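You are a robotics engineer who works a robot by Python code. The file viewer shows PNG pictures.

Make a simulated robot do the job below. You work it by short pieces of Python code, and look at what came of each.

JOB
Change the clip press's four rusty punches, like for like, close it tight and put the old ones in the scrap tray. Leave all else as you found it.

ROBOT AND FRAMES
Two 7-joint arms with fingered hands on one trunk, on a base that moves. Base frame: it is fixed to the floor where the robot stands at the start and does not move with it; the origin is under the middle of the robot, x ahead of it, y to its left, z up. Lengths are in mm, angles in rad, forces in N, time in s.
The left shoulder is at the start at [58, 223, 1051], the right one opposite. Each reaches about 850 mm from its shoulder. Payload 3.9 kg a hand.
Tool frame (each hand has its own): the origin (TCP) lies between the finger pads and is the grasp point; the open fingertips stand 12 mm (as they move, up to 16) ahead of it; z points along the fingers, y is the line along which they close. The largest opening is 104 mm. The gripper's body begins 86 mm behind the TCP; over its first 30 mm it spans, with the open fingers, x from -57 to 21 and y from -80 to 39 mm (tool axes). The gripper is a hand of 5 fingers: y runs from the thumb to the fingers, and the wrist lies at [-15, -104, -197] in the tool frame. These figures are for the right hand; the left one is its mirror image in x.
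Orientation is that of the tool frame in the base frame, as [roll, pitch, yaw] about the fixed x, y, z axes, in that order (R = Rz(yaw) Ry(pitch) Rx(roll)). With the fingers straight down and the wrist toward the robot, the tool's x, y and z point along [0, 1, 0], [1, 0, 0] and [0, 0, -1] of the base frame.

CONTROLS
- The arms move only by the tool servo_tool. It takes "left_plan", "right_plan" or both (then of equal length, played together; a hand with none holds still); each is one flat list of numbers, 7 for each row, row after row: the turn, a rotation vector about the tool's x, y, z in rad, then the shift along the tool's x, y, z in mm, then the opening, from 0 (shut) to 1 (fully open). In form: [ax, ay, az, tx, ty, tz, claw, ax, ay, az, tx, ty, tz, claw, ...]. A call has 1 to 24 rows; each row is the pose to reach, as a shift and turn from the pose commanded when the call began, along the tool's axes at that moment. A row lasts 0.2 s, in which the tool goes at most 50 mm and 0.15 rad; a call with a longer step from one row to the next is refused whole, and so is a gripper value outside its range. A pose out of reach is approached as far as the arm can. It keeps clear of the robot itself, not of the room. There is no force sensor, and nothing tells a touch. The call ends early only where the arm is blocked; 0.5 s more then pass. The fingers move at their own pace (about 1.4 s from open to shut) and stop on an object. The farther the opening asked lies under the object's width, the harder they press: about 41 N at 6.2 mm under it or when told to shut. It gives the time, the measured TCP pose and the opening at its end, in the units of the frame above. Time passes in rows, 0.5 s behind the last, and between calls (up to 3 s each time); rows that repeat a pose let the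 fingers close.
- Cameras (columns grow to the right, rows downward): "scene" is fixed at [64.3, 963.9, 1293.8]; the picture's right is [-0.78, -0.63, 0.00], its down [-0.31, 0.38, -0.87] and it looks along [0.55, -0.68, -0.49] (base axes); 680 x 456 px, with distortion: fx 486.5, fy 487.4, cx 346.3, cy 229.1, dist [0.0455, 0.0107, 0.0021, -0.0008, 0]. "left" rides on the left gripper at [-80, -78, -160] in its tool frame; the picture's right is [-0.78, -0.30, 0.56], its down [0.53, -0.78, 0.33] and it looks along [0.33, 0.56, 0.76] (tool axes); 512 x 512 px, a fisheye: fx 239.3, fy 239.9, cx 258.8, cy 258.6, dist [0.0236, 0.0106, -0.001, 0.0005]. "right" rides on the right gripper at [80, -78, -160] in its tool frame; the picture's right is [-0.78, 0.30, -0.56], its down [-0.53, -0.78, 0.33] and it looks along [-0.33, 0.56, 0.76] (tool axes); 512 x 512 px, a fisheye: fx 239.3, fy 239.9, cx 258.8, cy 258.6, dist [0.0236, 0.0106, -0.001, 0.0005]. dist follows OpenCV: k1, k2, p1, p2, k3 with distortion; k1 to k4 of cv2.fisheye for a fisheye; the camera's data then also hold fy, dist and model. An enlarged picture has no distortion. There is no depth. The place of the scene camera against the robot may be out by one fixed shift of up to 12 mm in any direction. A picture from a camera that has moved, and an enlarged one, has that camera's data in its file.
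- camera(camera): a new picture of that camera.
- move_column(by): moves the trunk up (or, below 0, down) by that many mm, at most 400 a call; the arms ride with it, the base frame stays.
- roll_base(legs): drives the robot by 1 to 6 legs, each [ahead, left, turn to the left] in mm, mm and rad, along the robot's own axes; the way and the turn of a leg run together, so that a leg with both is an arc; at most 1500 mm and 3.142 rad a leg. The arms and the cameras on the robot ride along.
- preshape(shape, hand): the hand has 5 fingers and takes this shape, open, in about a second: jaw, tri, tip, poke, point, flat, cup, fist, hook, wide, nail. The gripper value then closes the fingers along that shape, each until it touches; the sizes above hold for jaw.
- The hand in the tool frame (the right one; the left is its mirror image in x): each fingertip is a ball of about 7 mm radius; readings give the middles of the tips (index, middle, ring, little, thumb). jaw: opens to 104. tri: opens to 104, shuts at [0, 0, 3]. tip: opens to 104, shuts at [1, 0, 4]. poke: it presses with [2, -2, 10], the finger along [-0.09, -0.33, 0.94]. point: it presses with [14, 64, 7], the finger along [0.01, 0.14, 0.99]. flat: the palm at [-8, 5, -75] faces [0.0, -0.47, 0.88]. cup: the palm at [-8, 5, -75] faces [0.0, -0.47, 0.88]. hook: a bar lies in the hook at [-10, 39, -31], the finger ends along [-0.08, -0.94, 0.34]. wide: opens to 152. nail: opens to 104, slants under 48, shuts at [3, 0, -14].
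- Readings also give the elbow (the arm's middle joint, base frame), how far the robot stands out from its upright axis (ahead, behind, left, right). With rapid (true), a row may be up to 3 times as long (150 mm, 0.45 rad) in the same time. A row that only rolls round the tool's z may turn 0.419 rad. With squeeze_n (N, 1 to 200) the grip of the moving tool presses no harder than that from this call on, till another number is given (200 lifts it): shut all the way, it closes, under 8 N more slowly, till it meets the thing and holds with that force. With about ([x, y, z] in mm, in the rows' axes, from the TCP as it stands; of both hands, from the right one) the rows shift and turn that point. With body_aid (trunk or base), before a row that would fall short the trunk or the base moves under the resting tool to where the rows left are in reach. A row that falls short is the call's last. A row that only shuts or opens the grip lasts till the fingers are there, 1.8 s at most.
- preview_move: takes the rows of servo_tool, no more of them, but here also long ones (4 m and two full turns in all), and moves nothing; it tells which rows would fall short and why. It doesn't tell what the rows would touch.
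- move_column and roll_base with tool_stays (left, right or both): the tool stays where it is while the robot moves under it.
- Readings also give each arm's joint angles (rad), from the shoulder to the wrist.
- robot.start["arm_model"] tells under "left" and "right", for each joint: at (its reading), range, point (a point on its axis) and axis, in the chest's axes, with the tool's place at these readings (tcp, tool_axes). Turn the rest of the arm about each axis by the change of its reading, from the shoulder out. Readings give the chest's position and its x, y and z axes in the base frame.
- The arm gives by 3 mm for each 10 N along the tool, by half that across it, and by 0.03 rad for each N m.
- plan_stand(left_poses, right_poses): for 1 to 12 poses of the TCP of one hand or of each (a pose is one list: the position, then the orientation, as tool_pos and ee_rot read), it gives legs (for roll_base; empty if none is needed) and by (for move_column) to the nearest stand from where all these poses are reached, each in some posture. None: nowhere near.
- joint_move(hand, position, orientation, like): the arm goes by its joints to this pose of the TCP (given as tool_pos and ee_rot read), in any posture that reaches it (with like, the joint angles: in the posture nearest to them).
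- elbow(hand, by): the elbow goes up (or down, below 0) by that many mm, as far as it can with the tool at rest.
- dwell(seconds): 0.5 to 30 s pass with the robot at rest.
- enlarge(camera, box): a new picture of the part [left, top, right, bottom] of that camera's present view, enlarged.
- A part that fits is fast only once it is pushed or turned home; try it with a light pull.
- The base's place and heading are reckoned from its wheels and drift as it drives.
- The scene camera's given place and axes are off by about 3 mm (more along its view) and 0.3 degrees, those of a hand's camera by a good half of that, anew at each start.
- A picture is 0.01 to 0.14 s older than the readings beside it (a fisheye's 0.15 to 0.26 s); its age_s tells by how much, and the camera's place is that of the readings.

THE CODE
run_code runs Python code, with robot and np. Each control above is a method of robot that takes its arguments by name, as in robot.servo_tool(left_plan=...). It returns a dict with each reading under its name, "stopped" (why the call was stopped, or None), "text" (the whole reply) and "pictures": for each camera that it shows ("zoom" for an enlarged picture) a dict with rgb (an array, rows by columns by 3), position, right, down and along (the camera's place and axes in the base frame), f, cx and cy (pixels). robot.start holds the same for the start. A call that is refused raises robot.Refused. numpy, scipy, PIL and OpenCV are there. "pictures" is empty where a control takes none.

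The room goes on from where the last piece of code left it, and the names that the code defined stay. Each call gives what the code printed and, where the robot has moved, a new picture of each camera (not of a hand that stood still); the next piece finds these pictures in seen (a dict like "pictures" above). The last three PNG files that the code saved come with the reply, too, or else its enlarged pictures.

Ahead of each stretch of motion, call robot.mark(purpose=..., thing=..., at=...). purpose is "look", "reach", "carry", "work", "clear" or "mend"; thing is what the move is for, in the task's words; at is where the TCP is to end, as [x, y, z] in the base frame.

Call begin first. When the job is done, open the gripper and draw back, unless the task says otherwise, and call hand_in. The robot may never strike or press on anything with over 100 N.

Request:
begin()

```text
The code runs in /workdir/runs/start0.
time_s: 0.0
left_tool_pos: [248.6, 358.7, 1079.6]
left_ee_rot: [3.14, 0.001, 1.574]
left_gripper_width: 103.6
left_shape: jaw
left_fingertips: [[-6.1, 57.7, 3.1], [11.2, 59.4, 4.0], [28.0, 60.0, 0.2], [42.8, 56.6, -19.2], [-0.4, -59.3, 1.5]]
left_joint angles: [1.353, 2.08, -0.272, 2.334, 2.101, -1.492, 0.538]
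left_elbow: [-79.9, 512.8, 1130.3]
right_tool_pos: [431.6, 58.4, 1033.1]
right_ee_rot: [-3.141, 0.002, 1.572]
right_gripper_width: 103.4
right_shape: jaw
right_fingertips: [[5.6, 58.2, 2.9], [-11.5, 59.6, 4.5], [-27.7, 59.3, 0.0], [-43.6, 56.9, -18.8], [0.7, -59.1, 1.9]]
right_joint angles: [2.238, 0.178, -1.478, 1.822, -1.693, 1.669, -1.51]
right_elbow: [341.2, -261.5, 1208.5]
trunk travel left (down, up): [-175.0, 216.0]
robot x, y, heading: [-0.3, -1.0, 0.0]
stands out: [508.0, 424.0, 593.0, 314.0]
chest position: [18.9, 2.1, 1056.0]
chest axes: [[0.986, -0.0003, -0.1667], [0.0, 1.0, -0.0019], [0.1667, 0.0019, 0.986]]
at 0 s; pictures: scene, right, left
```

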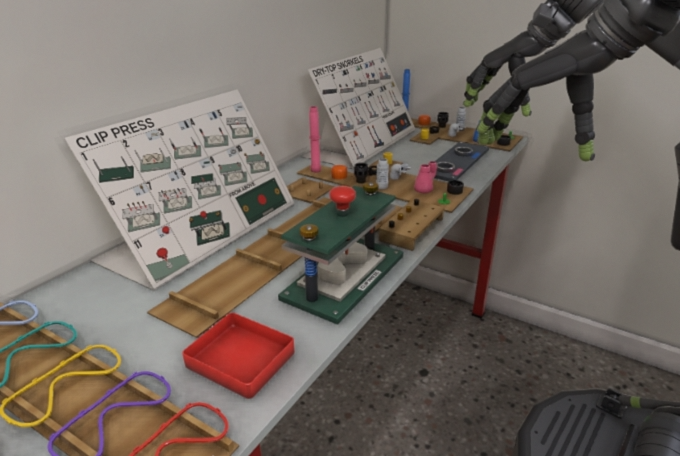

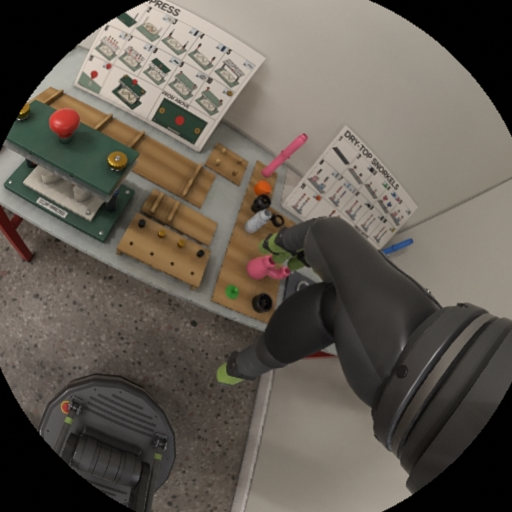

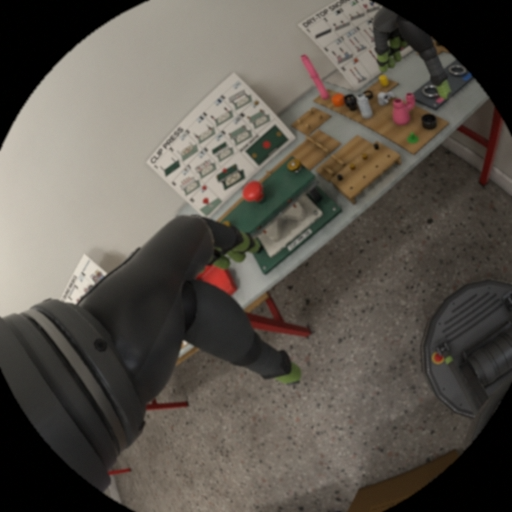

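```python
from PIL import Image
import json
def save(p,name):
    Image.fromarray(p['rgb']).save(name)
r=robot.enlarge(camera='scene',box=[60,85,300,295]); save(r['pictures']['zoom'],'a.png'); print(r['text']); print(r['pictures']['zoom']['rgb'].shape)
r=robot.enlarge(camera='scene',box=[270,170,420,330]); save(r['pictures']['zoom'],'b.png')
r=robot.enlarge(camera='scene',box=[360,165,470,265]); save(r['pictures']['zoom'],'c.png')
print({k:(v if k!='rgb' else v.shape) for k,v in r['pictures']['zoom'].items()})
print(robot.start.keys())
print(robot.start['arm_model'])
```

```text
2.18 times; it has an f, cx and cy of its own
(455, 680, 3)
{'position': array([  64.3,  963.9, 1293.8]), 'right': array([-0.7763, -0.6304,  0.    ]), 'down': array([-0.3071,  0.3783, -0.8733]), 'along': array([ 0.5505, -0.6779, -0.4873]), 'f': 2219.7, 'cx': 27.0, 'cy': 291.9, 'age_s': 0.086, 'rgb': (455, 680, 3)}
dict_keys(['stopped', 'text', 'time_s', 'left_tool_pos', 'left_ee_rot', 'left_gripper_width', 'left_shape', 'left_fingertips', 'left_joint angles', 'left_elbow', 'right_tool_pos', 'right_ee_rot', 'right_gripper_width', 'right_shape', 'right_fingertips', 'right_joint angles', 'right_elbow', 'trunk travel left (down, up)', 'robot x, y, heading', 'stands out', 'chest position', 'chest axes', 'pictures', 'arm_model'])
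{'left': {'at': [1.35263, 2.08113, -0.27192, 2.33403, 2.1012, -1.49156, 0.53721], 'range': [[-1.15192, 2.96706], [-0.40143, 2.56563], [-2.56563, 2.56563], [0.03491, 2.51327], [-2.86234, 2.86234], [-2.00713, 2.00713], [-3.00197, 3.00197]], 'point': [[39.7, 151.5, 0.9], [39.7, 221.1, 1.0], [-7.2, 306.8, 11.5], [-107.9, 509.4, 53.9], [-46.3, 474.5, 122.9], [86.5, 369.8, 239.9], [126.5, 369.9, 202.2]], 'axis': [[0.0003, -1.0, -0.0019], [0.2163, -0.0018, 0.9763], [0.4772, -0.8722, -0.1073], [0.7624, 0.4716, -0.4431], [-0.6457, 0.5093, -0.569], [-0.3489, -0.8596, -0.3734], [-0.7282, -0.0022, 0.6854]], 'slides': [False, False, False, False, False, False, False], 'tcp': [222.8, 355.2, 63.1], 'tool_axes': [[-0.0021, 1.0, 0.0009], [0.9856, 0.002, 0.1691], [0.1691, 0.0012, -0.9856]]}, 'right': {'at': [2.23786, 0.17733, -1.47899, 1.8223, -1.69367, 1.66853, -1.50919], 'range': [[-1.15192, 2.96706], [-0.40143, 2.56563], [-2.56563, 2.56563], [0.03491, 2.51327], [-2.86234, 2.86234], [-2.00713, 2.00713], [-3.00197, 3.00197]], 'point': [[39.8, -155.5, 0.3], [39.8, -225.0, 0.2], [115.8, -242.5, 60.0], [294.7, -263.5, 203.3], [299.1, -166.0, 218.4], [275.6, 38.2, 223.6], [315.6, 38.4, 185.8]], 'axis': [[0.0003, -1.0, -0.0019], [0.6189, 0.0017, -0.7855], [0.7732, -0.1773, 0.6088], [-0.6289, -0.0919, 0.772], [-0.114, 0.9932, 0.0254], [-0.6861, -0.0602, -0.725], [0.7262, 0.0026, -0.6875]], 'slides': [False, False, False, False, False, False, False], 'tcp': [411.4, 53.9, 46.5], 'tool_axes': [[-0.0009, 1.0, 0.0028], [0.9861, 0.0005, 0.1662], [0.1662, 0.0029, -0.9861]]}}
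at 0 s; pictures: a.png, b.png, c.png
```

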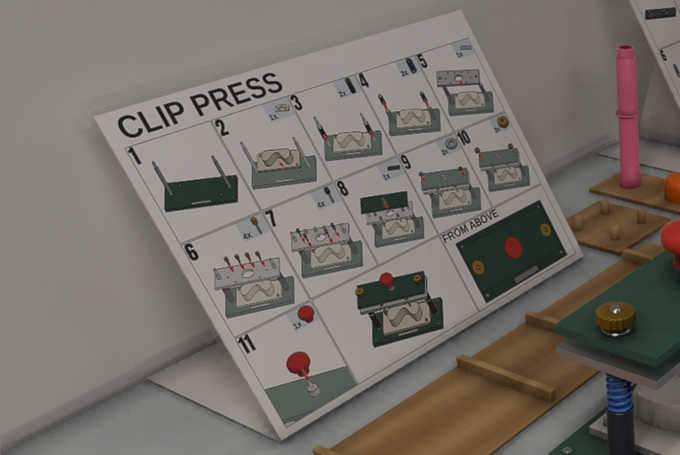

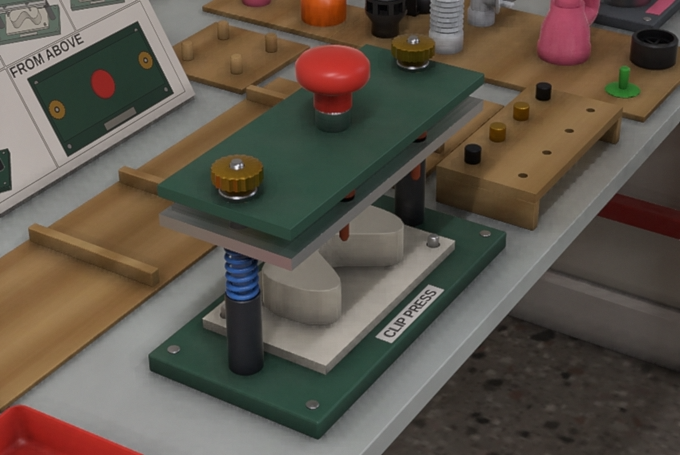

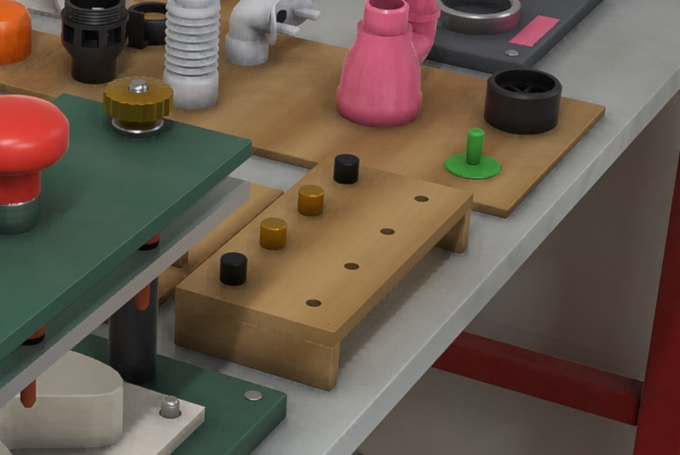

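```python
def Z(cam,box,name,up=1):
    r=robot.enlarge(camera=cam,box=[int(b) for b in box]); p=r['pictures']['zoom']
    im=Image.fromarray(p['rgb'])
    if up!=1: im=im.resize((int(im.width*up),int(im.height*up)),Image.LANCZOS)
    im.save(name); return p
Z('scene',[80,130,190,200],'a.png',1.6)
Z('scene',[165,95,275,165],'b.png',1.6)
Z('scene',[105,170,215,245],'c.png',1.6)
```

```text
at 0 s; pictures: a.png, b.png, c.png
```

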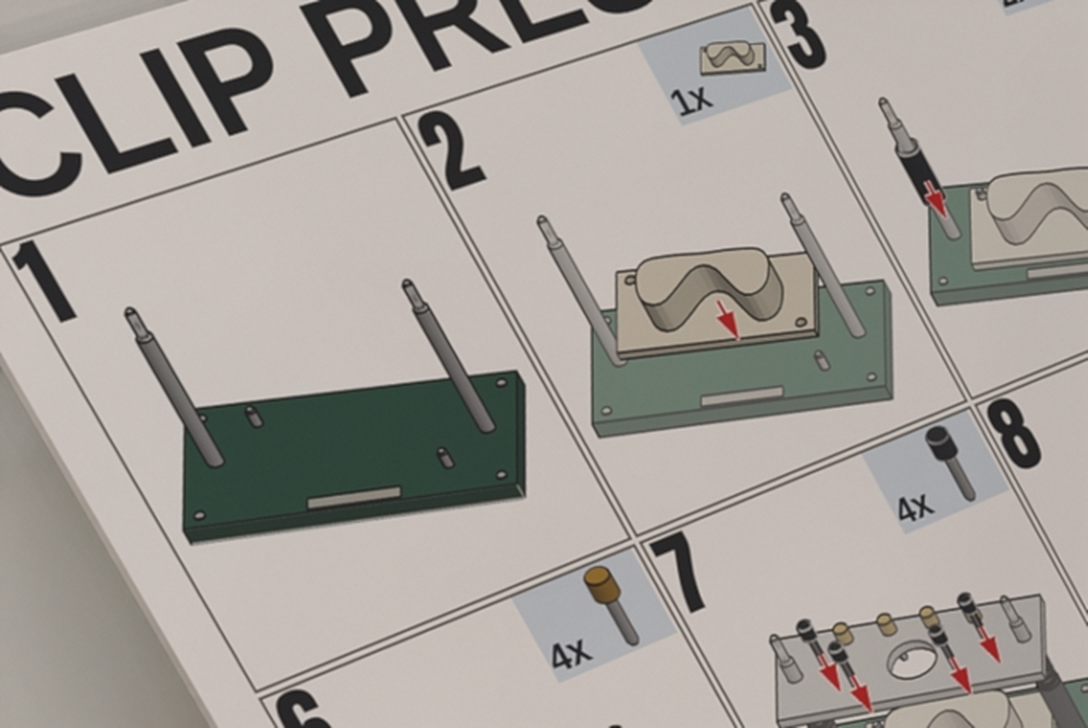

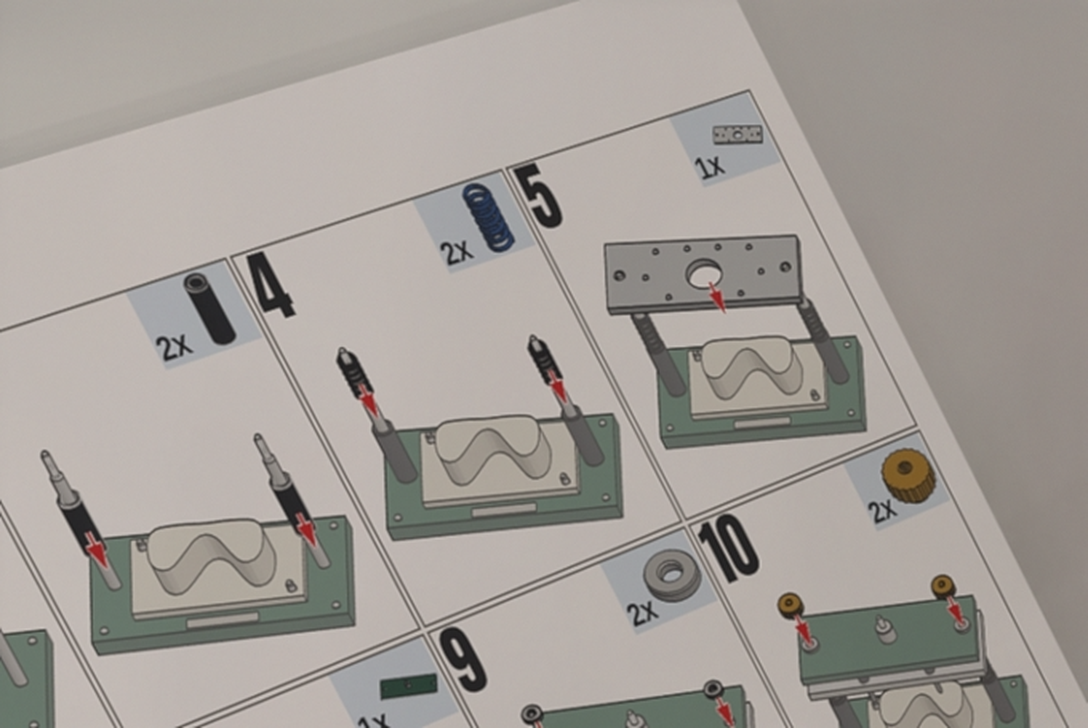

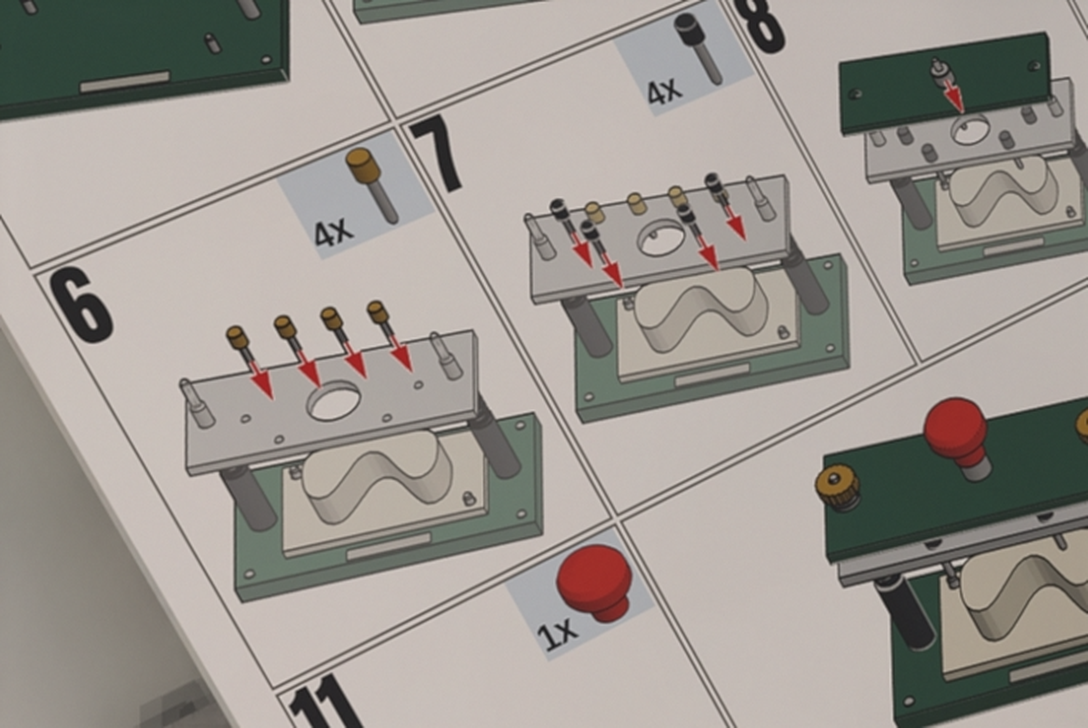

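```python
Z('scene',[185,135,285,205],'a.png',1.6)
Z('scene',[130,200,250,290],'b.png',1.6)
Z('right',[70,0,270,160],'c.png',2)
```

```text
at 0 s; pictures: a.png, b.png, c.png
```

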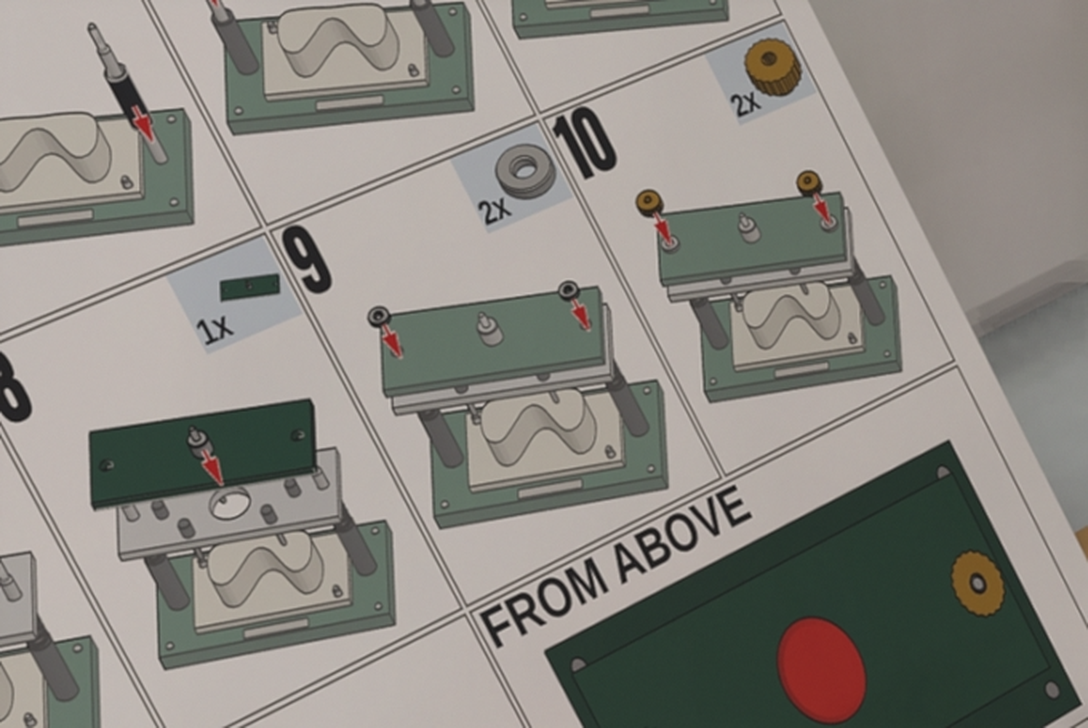

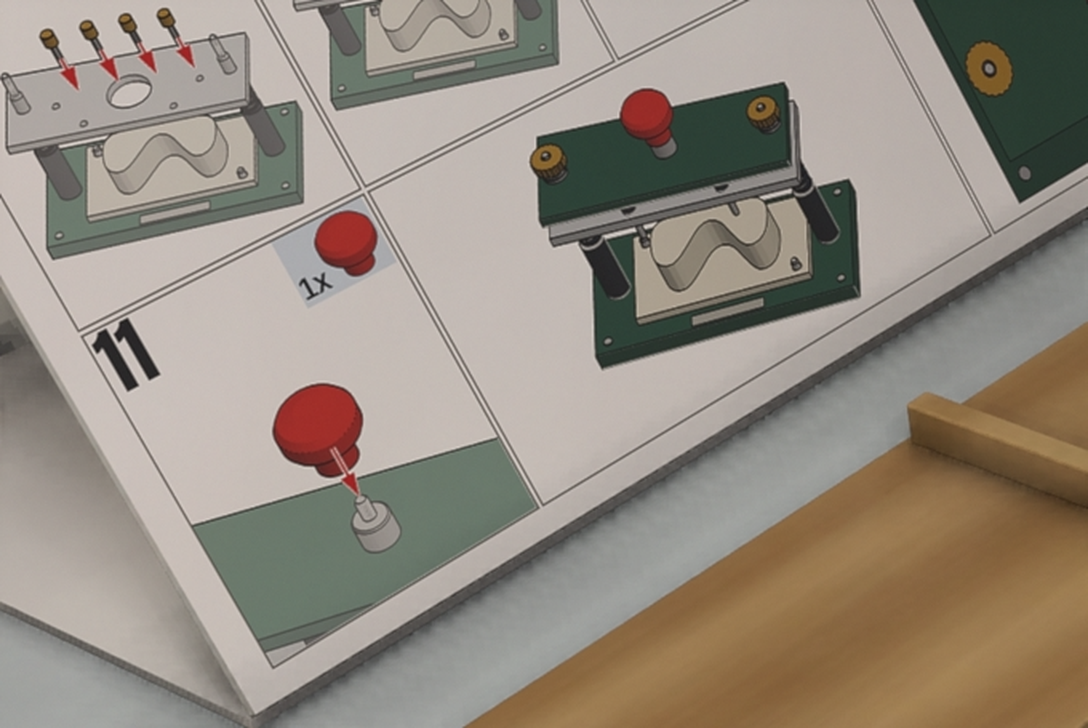

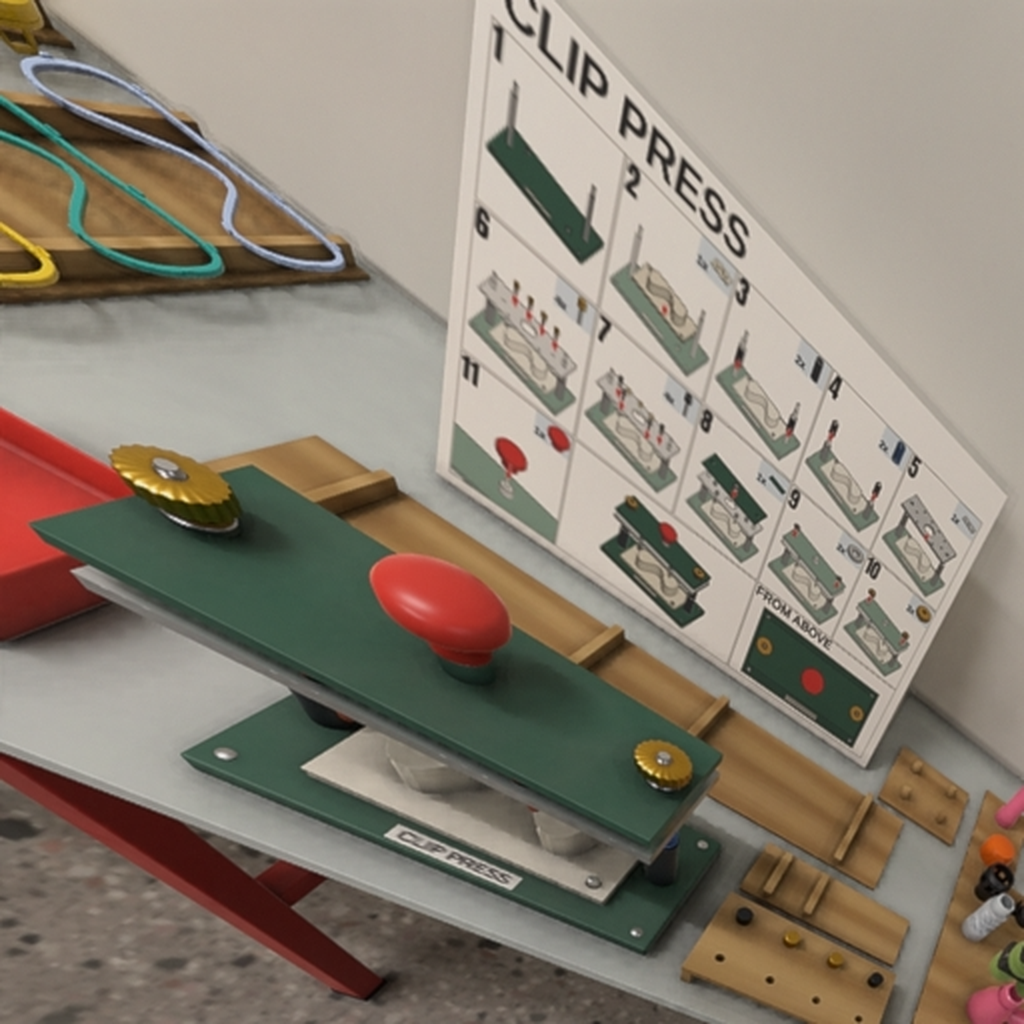

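```python
P={}
P['r1']=Z('right',[100,130,260,290],'a.png',2)
P['r2']=Z('right',[0,85,140,245],'b.png',2)
P['l1']=Z('left',[215,150,345,280],'c.png',2)
for k,p in P.items(): print(k,{a:(b if a!='rgb' else b.shape) for a,b in p.items()})
for k,p in robot.start['pictures'].items(): print(k,{a:(b if a!='rgb' else b.shape) for a,b in p.items()})
```

```text
r1 {'position': array([ 353.1,  139.3, 1192.9]), 'right': array([ 0.2966, -0.7757,  0.5571]), 'down': array([-0.7765, -0.5355, -0.3322]), 'along': array([ 0.5559, -0.334 , -0.7612]), 'f': 591.8, 'cx': 508.7, 'cy': 416.0, 'age_s': 0.156, 'rgb': (512, 512, 3)}
r2 {'position': array([ 353.1,  139.3, 1192.9]), 'right': array([ 0.2966, -0.7757,  0.5571]), 'down': array([-0.7765, -0.5355, -0.3322]), 'along': array([ 0.5559, -0.334 , -0.7612]), 'f': 245.8, 'cx': 526.9, 'cy': 526.9, 'age_s': 0.156, 'rgb': (512, 512, 3)}
l1 {'position': array([ 171.8,  280.7, 1241.8]), 'right': array([-0.292 , -0.7776, -0.5569]), 'down': array([-0.7765,  0.5326, -0.3367]), 'along': array([ 0.5584,  0.3341, -0.7593]), 'f': 853.7, 'cx': 168.5, 'cy': 431.9, 'age_s': 0.238, 'rgb': (512, 512, 3)}
scene {'position': array([  64.3,  963.9, 1293.8]), 'right': array([-0.7763, -0.6304,  0.    ]), 'down': array([-0.3071,  0.3783, -0.8733]), 'along': array([ 0.5505, -0.6779, -0.4873]), 'f': 486.5, 'cx': 346.3, 'cy': 229.1, 'fy': 487.4, 'dist': array([ 0.0455,  0.0107,  0.0021, -0.0008,  0.    ]), 'model': 'radial', 'age_s': 0.086, 'rgb': (456, 680, 3)}
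right {'position': array([ 353.1,  139.3, 1192.9]), 'right': array([ 0.2966, -0.7757,  0.5571]), 'down': array([-0.7765, -0.5355, -0.3322]), 'along': array([ 0.5559, -0.334 , -0.7612]), 'f': 239.3, 'cx': 258.8, 'cy': 258.6, 'fy': 239.9, 'dist': array([ 0.0236,  0.0106, -0.001 ,  0.0005]), 'model': 'fisheye', 'age_s': 0.156, 'rgb': (512, 512, 3)}
left {'position': array([ 171.8,  280.7, 1241.8]), 'right': array([-0.292 , -0.7776, -0.5569]), 'down': array([-0.7765,  0.5326, -0.3367]), 'along': array([ 0.5584,  0.3341, -0.7593]), 'f': 239.3, 'cx': 258.8, 'cy': 258.6, 'fy': 239.9, 'dist': array([ 0.0236,  0.0106, -0.001 ,  0.0005]), 'model': 'fisheye', 'age_s': 0.238, 'rgb': (512, 512, 3)}
at 0 s; pictures: a.png, b.png, c.png
```

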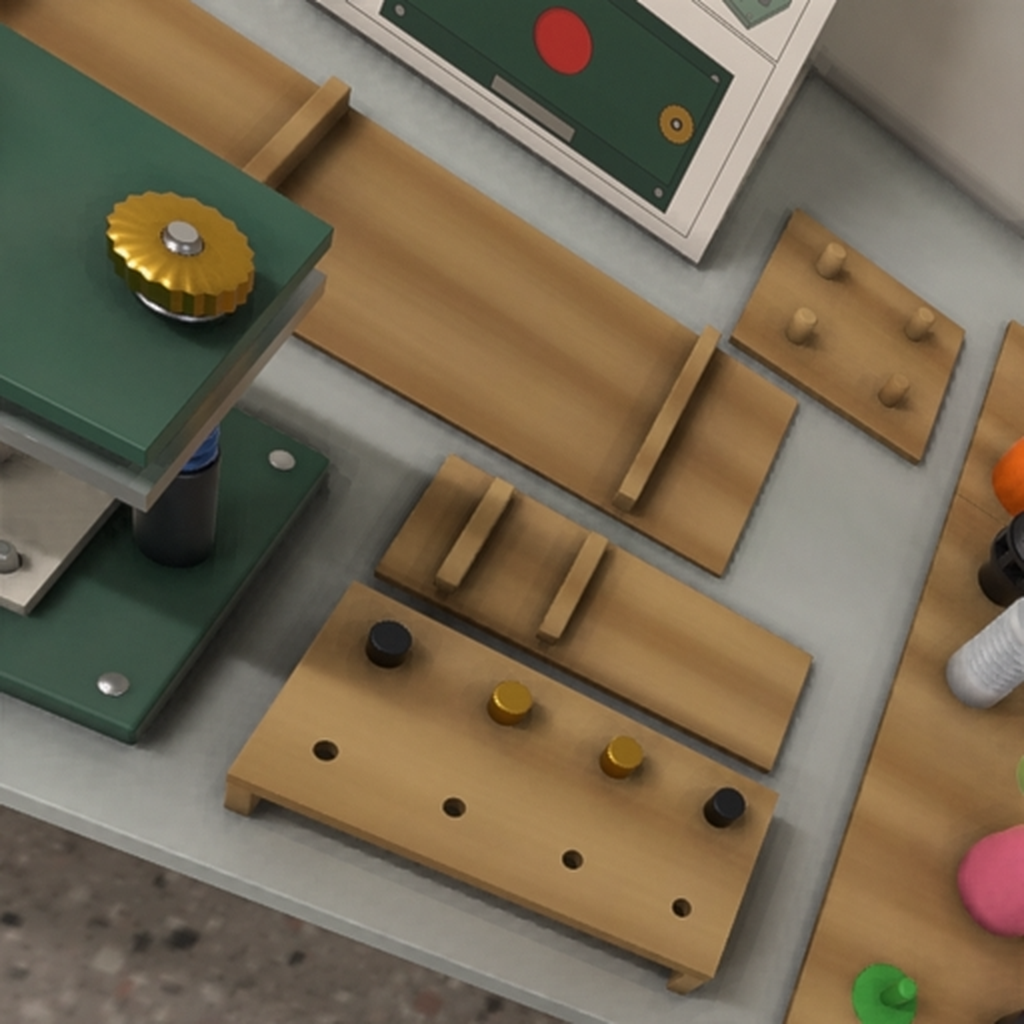

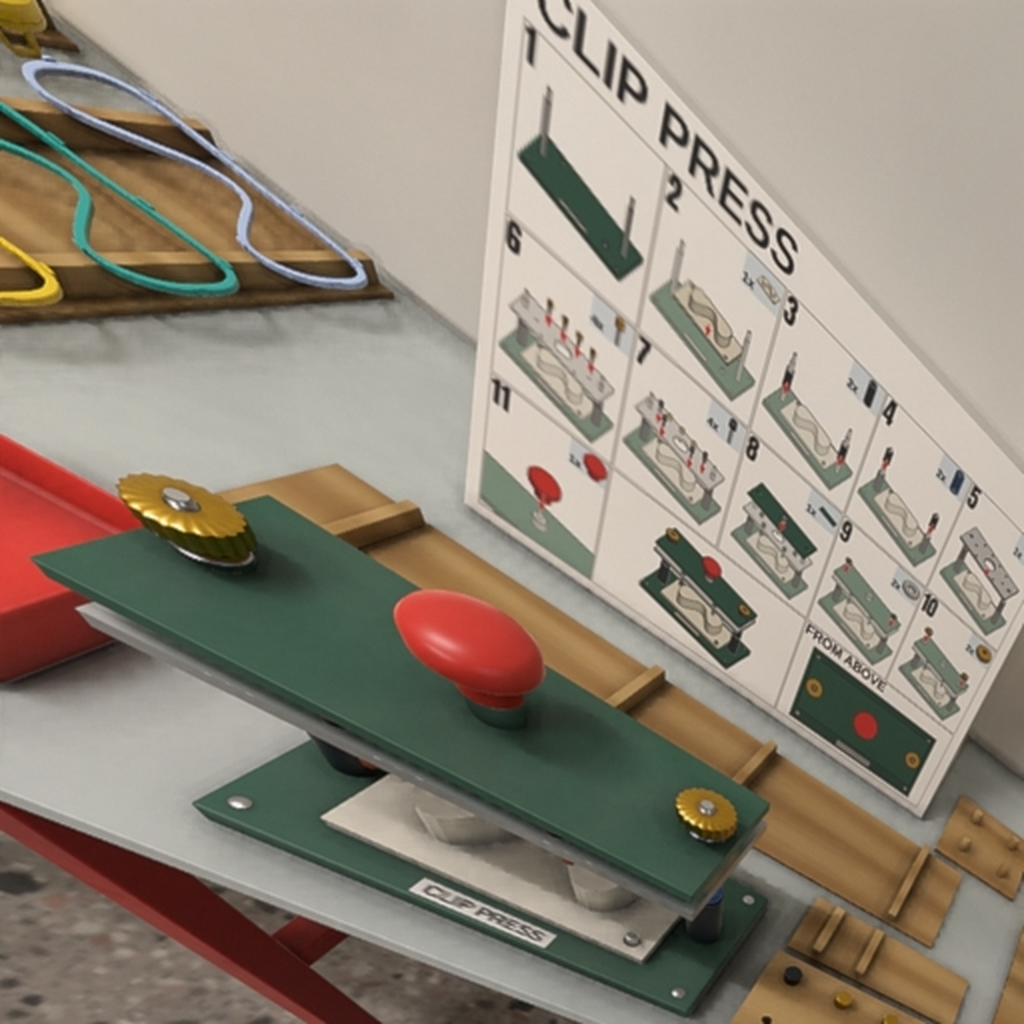

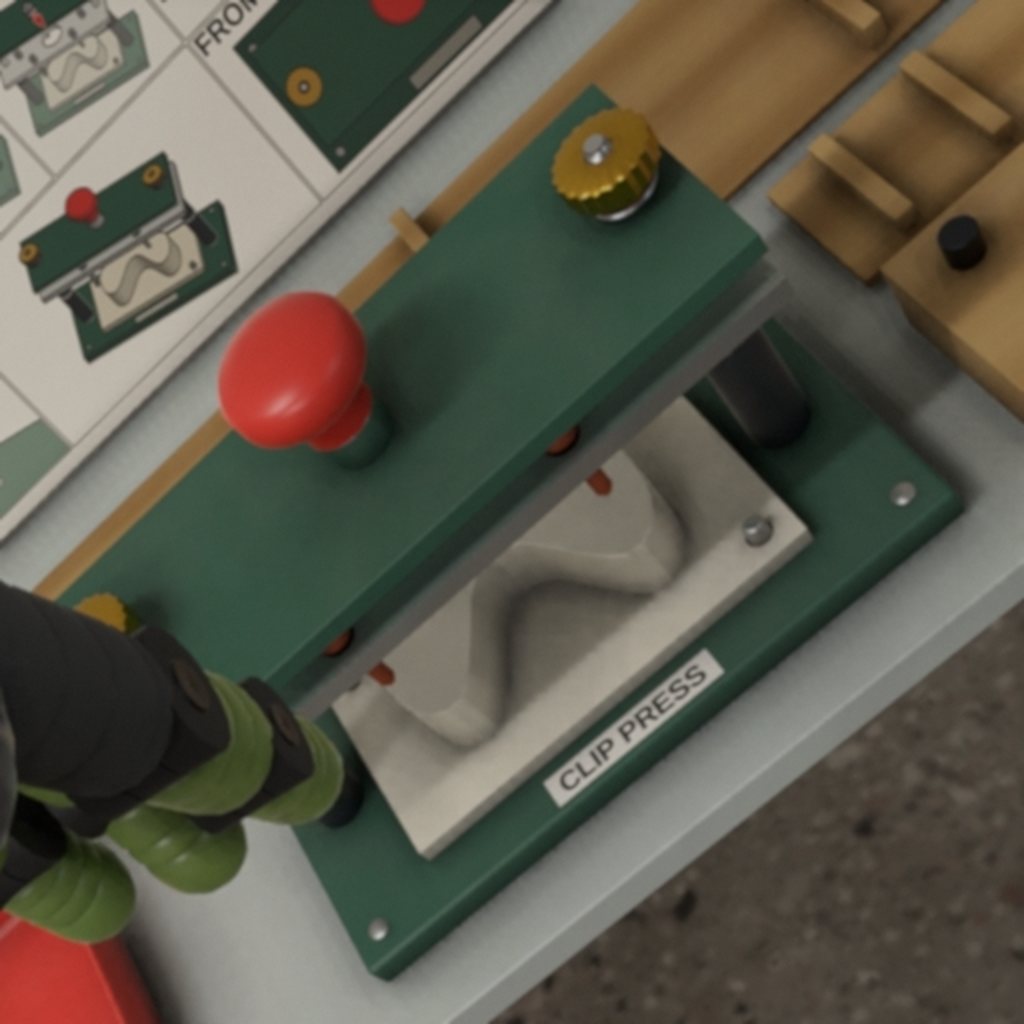

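```python
import cv2
from scipy.spatial.transform import Rotation as Rot
from PIL import ImageDraw
np.set_printoptions(precision=2,suppress=True,linewidth=160)
def Rcam(p):
    R=np.array([p['right'],p['down'],p['along']],float)
    U,S,Vt=np.linalg.svd(R); return U@Vt
def proj(p,X):
    X=np.atleast_2d(np.array(X,float)); c=(X-np.array(p['position']))@Rcam(p).T
    m=p.get('model'); fx=p['f']; fy=p.get('fy',fx)
    if m=='fisheye':
        r=np.hypot(c[:,0],c[:,1]); th=np.arctan2(r,c[:,2]); k=p['dist']
        td=th*(1+k[0]*th**2+k[1]*th**4+k[2]*th**6+k[3]*th**8); s=td/np.maximum(r,1e-9)
        x=c[:,0]*s;y=c[:,1]*s
    else:
        x=c[:,0]/c[:,2];y=c[:,1]/c[:,2]
        if m=='radial':
            k1,k2,p1,p2,k3=p['dist']; r2=x*x+y*y; f=1+k1*r2+k2*r2**2+k3*r2**3
            x,y=x*f+2*p1*x*y+p2*(r2+2*x*x), y*f+p1*(r2+2*y*y)+2*p2*x*y
    return np.stack([fx*x+p['cx'],fy*y+p['cy']],1).squeeze()
def ray(p,u,v):
    m=p.get('model'); fx=p['f']; fy=p.get('fy',fx)
    x=(u-p['cx'])/fx;y=(v-p['cy'])/fy
    if m=='fisheye':
        td=np.hypot(x,y); th=td;k=p['dist']
        for _ in range(20): th=td/(1+k[0]*th**2+k[1]*th**4+k[2]*th**6+k[3]*th**8)
        d=np.array([x/td*np.sin(th),y/td*np.sin(th),np.cos(th)])
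    elif m=='radial':
        K=np.array([[fx,0,p['cx']],[0,fy,p['cy']],[0,0,1]])
        q=cv2.undistortPoints(np.array([[[u,v]]],float),K,np.array(p['dist']))[0,0]; d=np.array([q[0],q[1],1])
    else: d=np.array([x,y,1.])
    d=Rcam(p).T@d; return np.array(p['position'],float),d/np.linalg.norm(d)
def onz(p,u,v,z):
    o,d=ray(p,u,v); return o+d*(z-o[2])/d[2]
def tri(*rays):
    A=np.zeros((3,3));b=np.zeros(3)
    for o,d in rays:
        M=np.eye(3)-np.outer(d,d);A+=M;b+=M@o
    X=np.linalg.solve(A,b)
    return X,np.array([np.linalg.norm(np.cross(X-o,d)) for o,d in rays])
def up(u,s): return (u+0.5)/s-0.5
def R2(p,u,v,s=2): return ray(p,up(u,s),up(v,s))
P['s1']=robot.enlarge(camera='scene',box=[270,170,420,330])['pictures']['zoom']
P['s2']=robot.enlarge(camera='scene',box=[360,165,470,265])['pictures']['zoom']
pts={'postR':[R2(P['r1'],182,234),R2(P['l1'],597,147),ray(P['s1'],413,36)],
'postL':[R2(P['r2'],177,496),ray(P['s1'],237,163)],
'screwFR':[R2(P['r1'],113,684),R2(P['l1'],903,493),ray(P['s1'],486,233)],
'screwFL':[R2(P['r2'],239,802),R2(P['l1'],378,929),ray(P['s1'],313,404)],
'topFR':[R2(P['r1'],146,452),R2(P['l1'],767,243),ray(P['s1'],485,73)],
'topBR':[R2(P['r1'],332,230),R2(P['l1'],595,86),ray(P['s1'],367,44)],
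'topFL':[R2(P['r2'],34,558),ray(P['s1'],290,233)],
'topBL':[R2(P['r2'],270,496),ray(P['s1'],160,186)],
'new0':[R2(P['r1'],390,638),R2(P['l1'],959,233),ray(P['s2'],233,259)],
'new1':[R2(P['r1'],512,697),ray(P['s2'],273,224)],
'new2':[R2(P['r1'],624,751),ray(P['s2'],311,191)],
'new3':[R2(P['r1'],728,802),ray(P['s2'],346,159)],
'hole0':[R2(P['r1'],326,750),ray(P['s2'],313,303)],
'hole3':[R2(P['r1'],682,908),ray(P['s2'],421,199)],
'peg1':[R2(P['r1'],836,252),ray(P['s1'],223,23)],
'peg2':[R2(P['r1'],805,317),ray(P['s1'],236,57)],
'peg4':[R2(P['r1'],899,381),ray(P['s1'],271,36)],
}
for k,v in pts.items():
    print(k,*tri(*v), tri(*v[:2])if len(v)>2 else '')
```

```text
postR [561.06 276.03 918.4 ] [2.25 1.88 3.49] (array([562.53, 276.7 , 914.33]), array([0.7, 0.7]))
postL [537.4  473.51 916.81] [1.97 1.97] 
screwFR [507.72 258.48 779.25] [1.37 1.51 1.32] (array([509.57, 259.1 , 774.47]), array([0.81, 0.81]))
screwFL [480.75 477.72 777.97] [1.81 1.47 1.64] (array([481.89, 480.01, 773.8 ]), array([1.06, 1.06]))
topFR [516.92 254.69 896.61] [1.34 3.18 3.42] (array([520.1 , 255.76, 889.56]), array([0.27, 0.27]))
topBR [607.63 266.63 896.84] [2.15 1.45 2.82] (array([609.49, 267.16, 893.1 ]), array([0.89, 0.89]))
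topFL [491.   483.11 894.39] [1.18 1.18] 
topBL [580.19 493.75 895.82] [1.58 1.58] 
new0 [557.12 204.07 806.8 ] [1.46 1.26 2.18] (array([558.05, 204.02, 803.54]), array([0.59, 0.59]))
new1 [562.38 163.29 807.71] [1.53 1.53] 
new2 [567.05 123.35 808.44] [1.24 1.24] 
new3 [571.88  83.36 809.21] [1.41 1.41] 
hole0 [517.11 198.12 796.34] [1.16 1.16] 
hole3 [531.63  77.28 797.56] [0.98 0.98] 
peg1 [845.83 165.84 816.34] [1.23 1.23] 
peg2 [835.08 161.73 784.89] [2.18 2.18] 
peg4 [841.44 108.85 785.34] [1.88 1.88]
at 0 s; pictures: 014_zoom.png, 015_zoom.png
```

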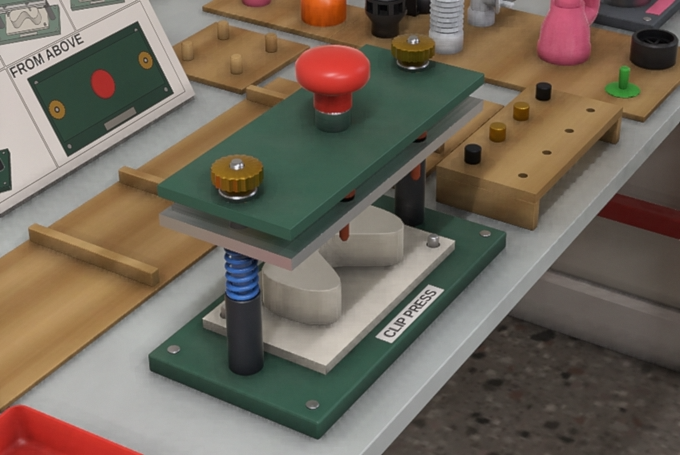

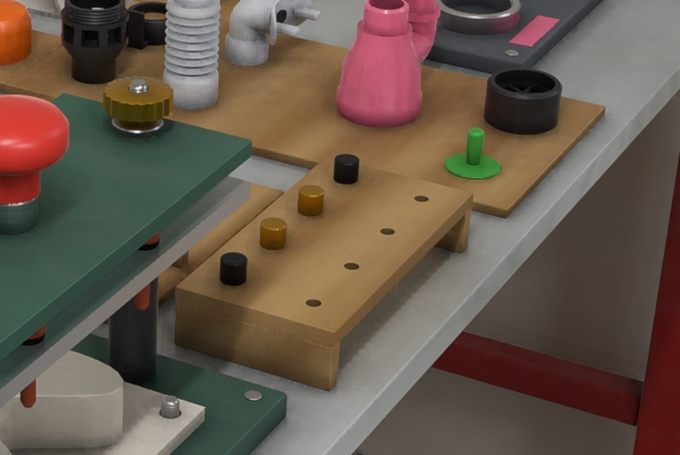

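```python
def look(cam,X,half,name=None,upf=1):
    base=robot.camera(camera=cam)['pictures'][cam]
    X=np.array(X,float); c=proj(base,X); o=np.array(base['position']); d=X-o; D=np.linalg.norm(d); d/=D
    a=np.cross(d,[0.3,0.2,0.9]);a/=np.linalg.norm(a);b=np.cross(d,a)
    q=proj(base,[X+half*(a*np.cos(t)+b*np.sin(t)) for t in np.linspace(0,6.28,16)])
    H,W=base['rgb'].shape[:2]
    box=[max(0,int(q[:,0].min())),max(0,int(q[:,1].min())),min(W,int(q[:,0].max())+1),min(H,int(q[:,1].max())+1)]
    p=robot.enlarge(camera=cam,box=box)['pictures']['zoom']
    if name:
        im=Image.fromarray(p['rgb']); im=im.resize((int(im.width*upf),int(im.height*upf)),Image.LANCZOS); im.save(name)
    return p
P['sn']=look('scene',[537,474,900],45,'a.png',1.6)
P['st']=Z('scene',[140,280,320,410],'b.png',1.6)
Z('left',[120,230,350,460],'c.png',2);
```

```text
at 0 s; pictures: a.png, b.png, c.png
```

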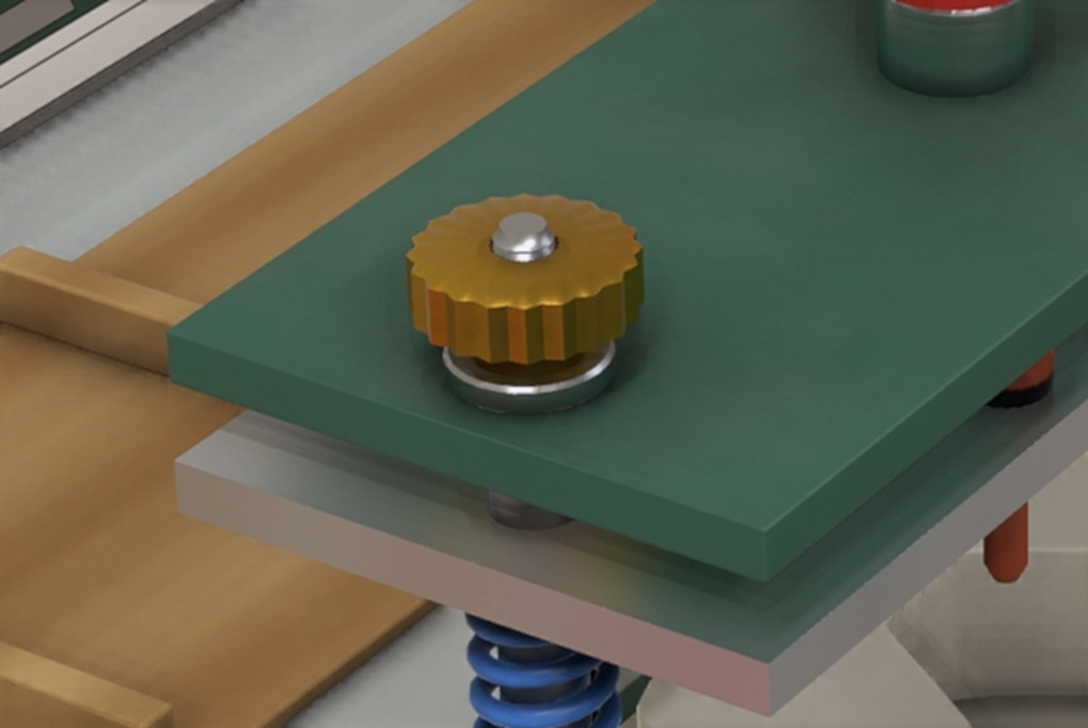

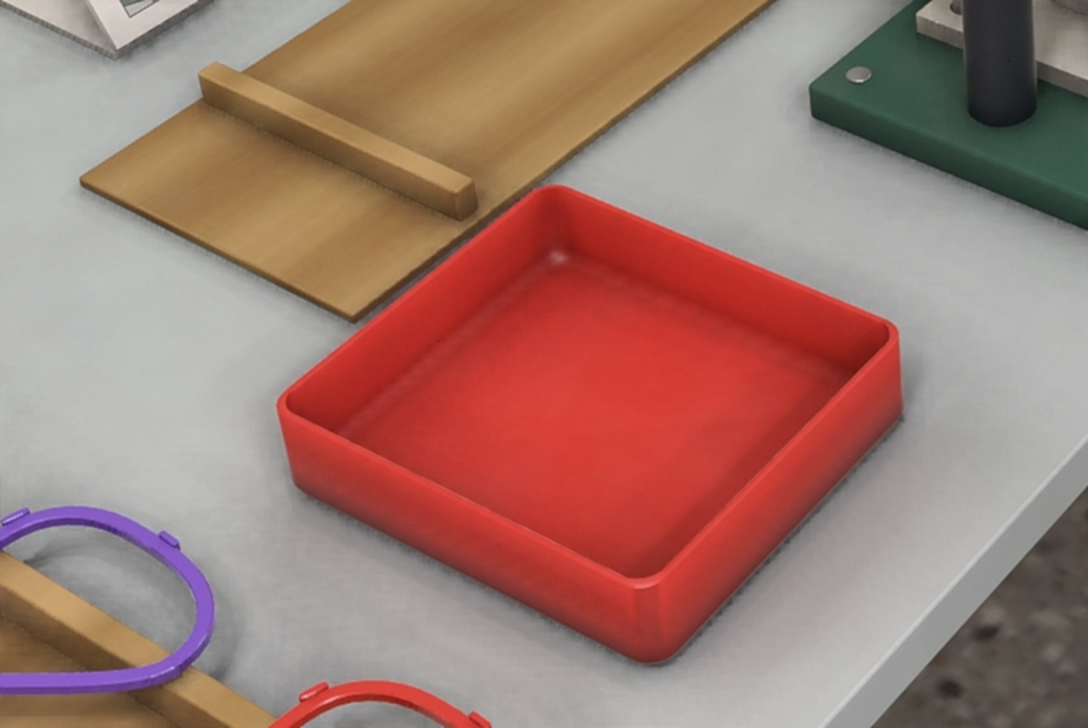

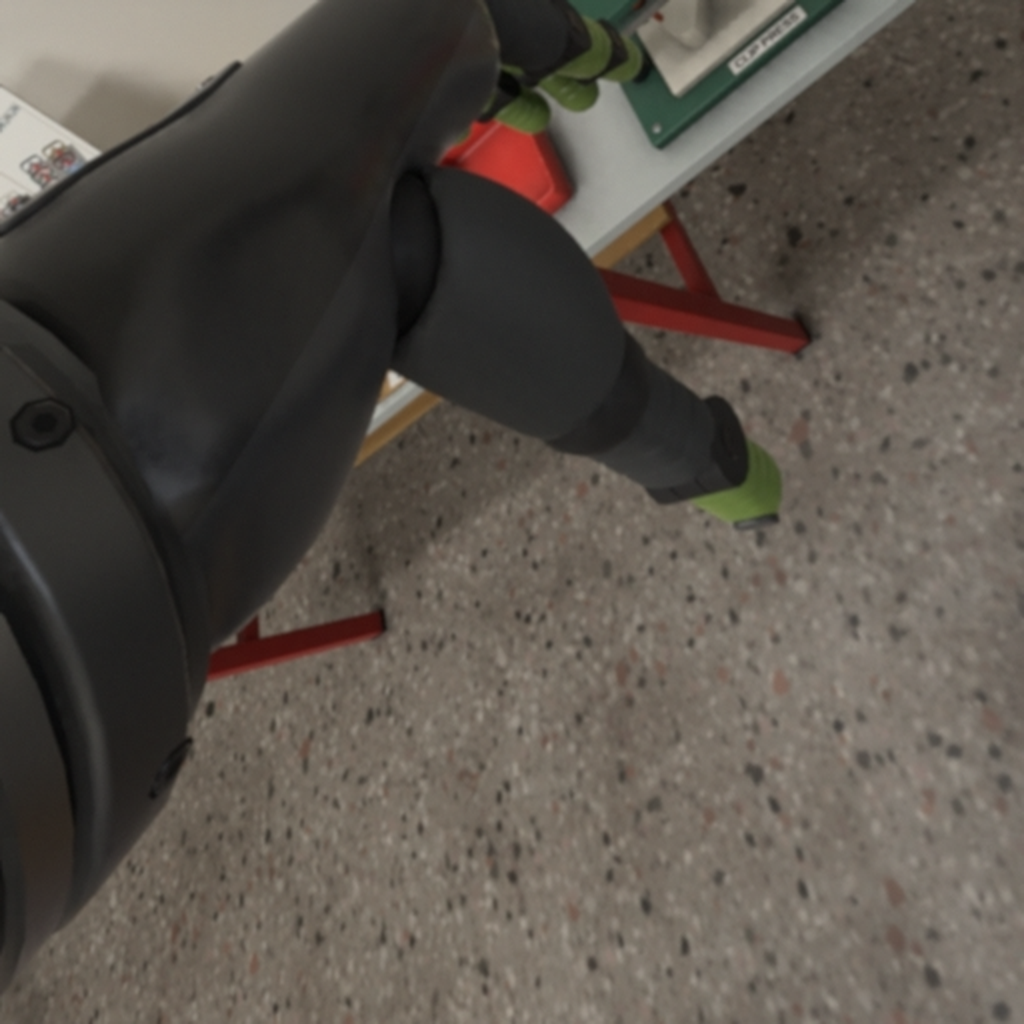

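```python
def ortho(p,cx,cy,z,half,res=1000,name=None,grid=50,ang=0.0):
    s=2*half/res
    jj,ii=np.meshgrid(np.arange(res),np.arange(res))
    a=(res/2-0.5-ii)*s; b=(res/2-0.5-jj)*s
    X=cx+a*np.cos(ang)-b*np.sin(ang); Y=cy+a*np.sin(ang)+b*np.cos(ang)
    uv=proj(p,np.stack([X.ravel(),Y.ravel(),np.full(X.size,z)],1)).astype(np.float32)
    im=cv2.remap(p['rgb'],uv[:,0].reshape(res,res),uv[:,1].reshape(res,res),cv2.INTER_CUBIC)
    if name:
        I=Image.fromarray(im); d=ImageDraw.Draw(I)
        if grid and ang==0:
            for x in np.arange(np.ceil((cx-half)/grid)*grid,cx+half,grid):
                i=res/2-0.5-(x-cx)/s; d.line([0,i,res,i],fill=(0,255,255),width=1) if False else None
                d.text((2,i-5),'%g'%x,fill=(255,255,0))
                for y in np.arange(np.ceil((cy-half)/grid)*grid,cy+half,grid):
                    j=res/2-0.5-(y-cy)/s; d.line([j-3,i,j+3,i],fill=(0,255,255)); d.line([j,i-3,j,i+3],fill=(0,255,255))
            for y in np.arange(np.ceil((cy-half)/grid)*grid,cy+half,grid):
                j=res/2-0.5-(y-cy)/s; d.text((j-8,2),'%g'%y,fill=(255,255,0))
        I.save(name)
    return im
S=robot.start['pictures']
ortho(S['scene'],650,400,765,450,name='a.png'); ortho(S['right'],650,400,765,450,name='b.png'); ortho(S['left'],200,300,0,900,name='c.png',grid=100)
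AM=robot.start['arm_model']
def fk(h,q,full=False):
    m=AM[h]; T=np.eye(4); pts=[];axs=[]
    for i in range(7):
        a=np.array(m['axis'][i]);a/=np.linalg.norm(a);p=np.array(m['point'][i])
        pts.append(T[:3,:3]@p+T[:3,3]);axs.append(T[:3,:3]@a)
        R=Rot.from_rotvec(a*(q[i]-m['at'][i])).as_matrix(); A=np.eye(4);A[:3,:3]=R;A[:3,3]=p-R@p; T=T@A
    pos=T[:3,:3]@np.array(m['tcp'])+T[:3,3]; R=T[:3,:3]@np.array(m['tool_axes']).T
    return (pos,R,np.array(pts),np.array(axs)) if full else (pos,R)
for h in ['left','right']:
    pos,R=fk(h,robot.start[h+'_joint angles']); C=np.array(robot.start['chest axes']).T
    print(C@pos+robot.start['chest position'],C@R)
    pos,R,pp,aa=fk(h,AM[h]['at'],True); print('joint pts in tool',(pp-pos)@R, aa@R)
```

```text
[ 249.19  357.23 1080.38] [[-0.  1.  0.]
 [ 1.  0. -0.]
 [-0.  0. -1.]]
joint pts in tool [[-203.37 -191.39   30.1 ]
 [-133.77 -191.23   30.08]
 [ -47.96 -235.51   11.91]
 [ 154.89 -327.19  -46.67]
 [ 119.92 -254.87 -104.3 ]
 [  15.05 -104.41 -197.28]
 [  15.03  -71.36 -153.36]] [[-1.   -0.    0.  ]
 [-0.    0.38 -0.93]
 [-0.87  0.45  0.19]
 [ 0.47  0.68  0.57]
 [ 0.51 -0.73  0.45]
 [-0.86 -0.41  0.31]
 [-0.   -0.6  -0.8 ]]
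[ 432.28   55.8  1033.58] [[-0.  1. -0.]
 [ 1.  0.  0.]
 [ 0. -0. -1.]]
joint pts in tool [[-209.19 -374.22  -16.81]
 [-278.7  -374.27  -16.91]
 [-296.1  -289.4   -63.3 ]
 [-316.86  -89.18 -174.94]
 [-219.32  -82.28 -188.81]
 [ -15.08 -104.49 -197.25]
 [ -15.02  -71.32 -153.33]] [[-1.   -0.   -0.  ]
 [-0.    0.48  0.88]
 [-0.18  0.86 -0.47]
 [-0.09 -0.49 -0.87]
 [ 0.99 -0.11 -0.04]
 [-0.06 -0.8   0.6 ]
 [ 0.    0.6   0.8 ]]
at 0 s; pictures: a.png, b.png, c.png
```

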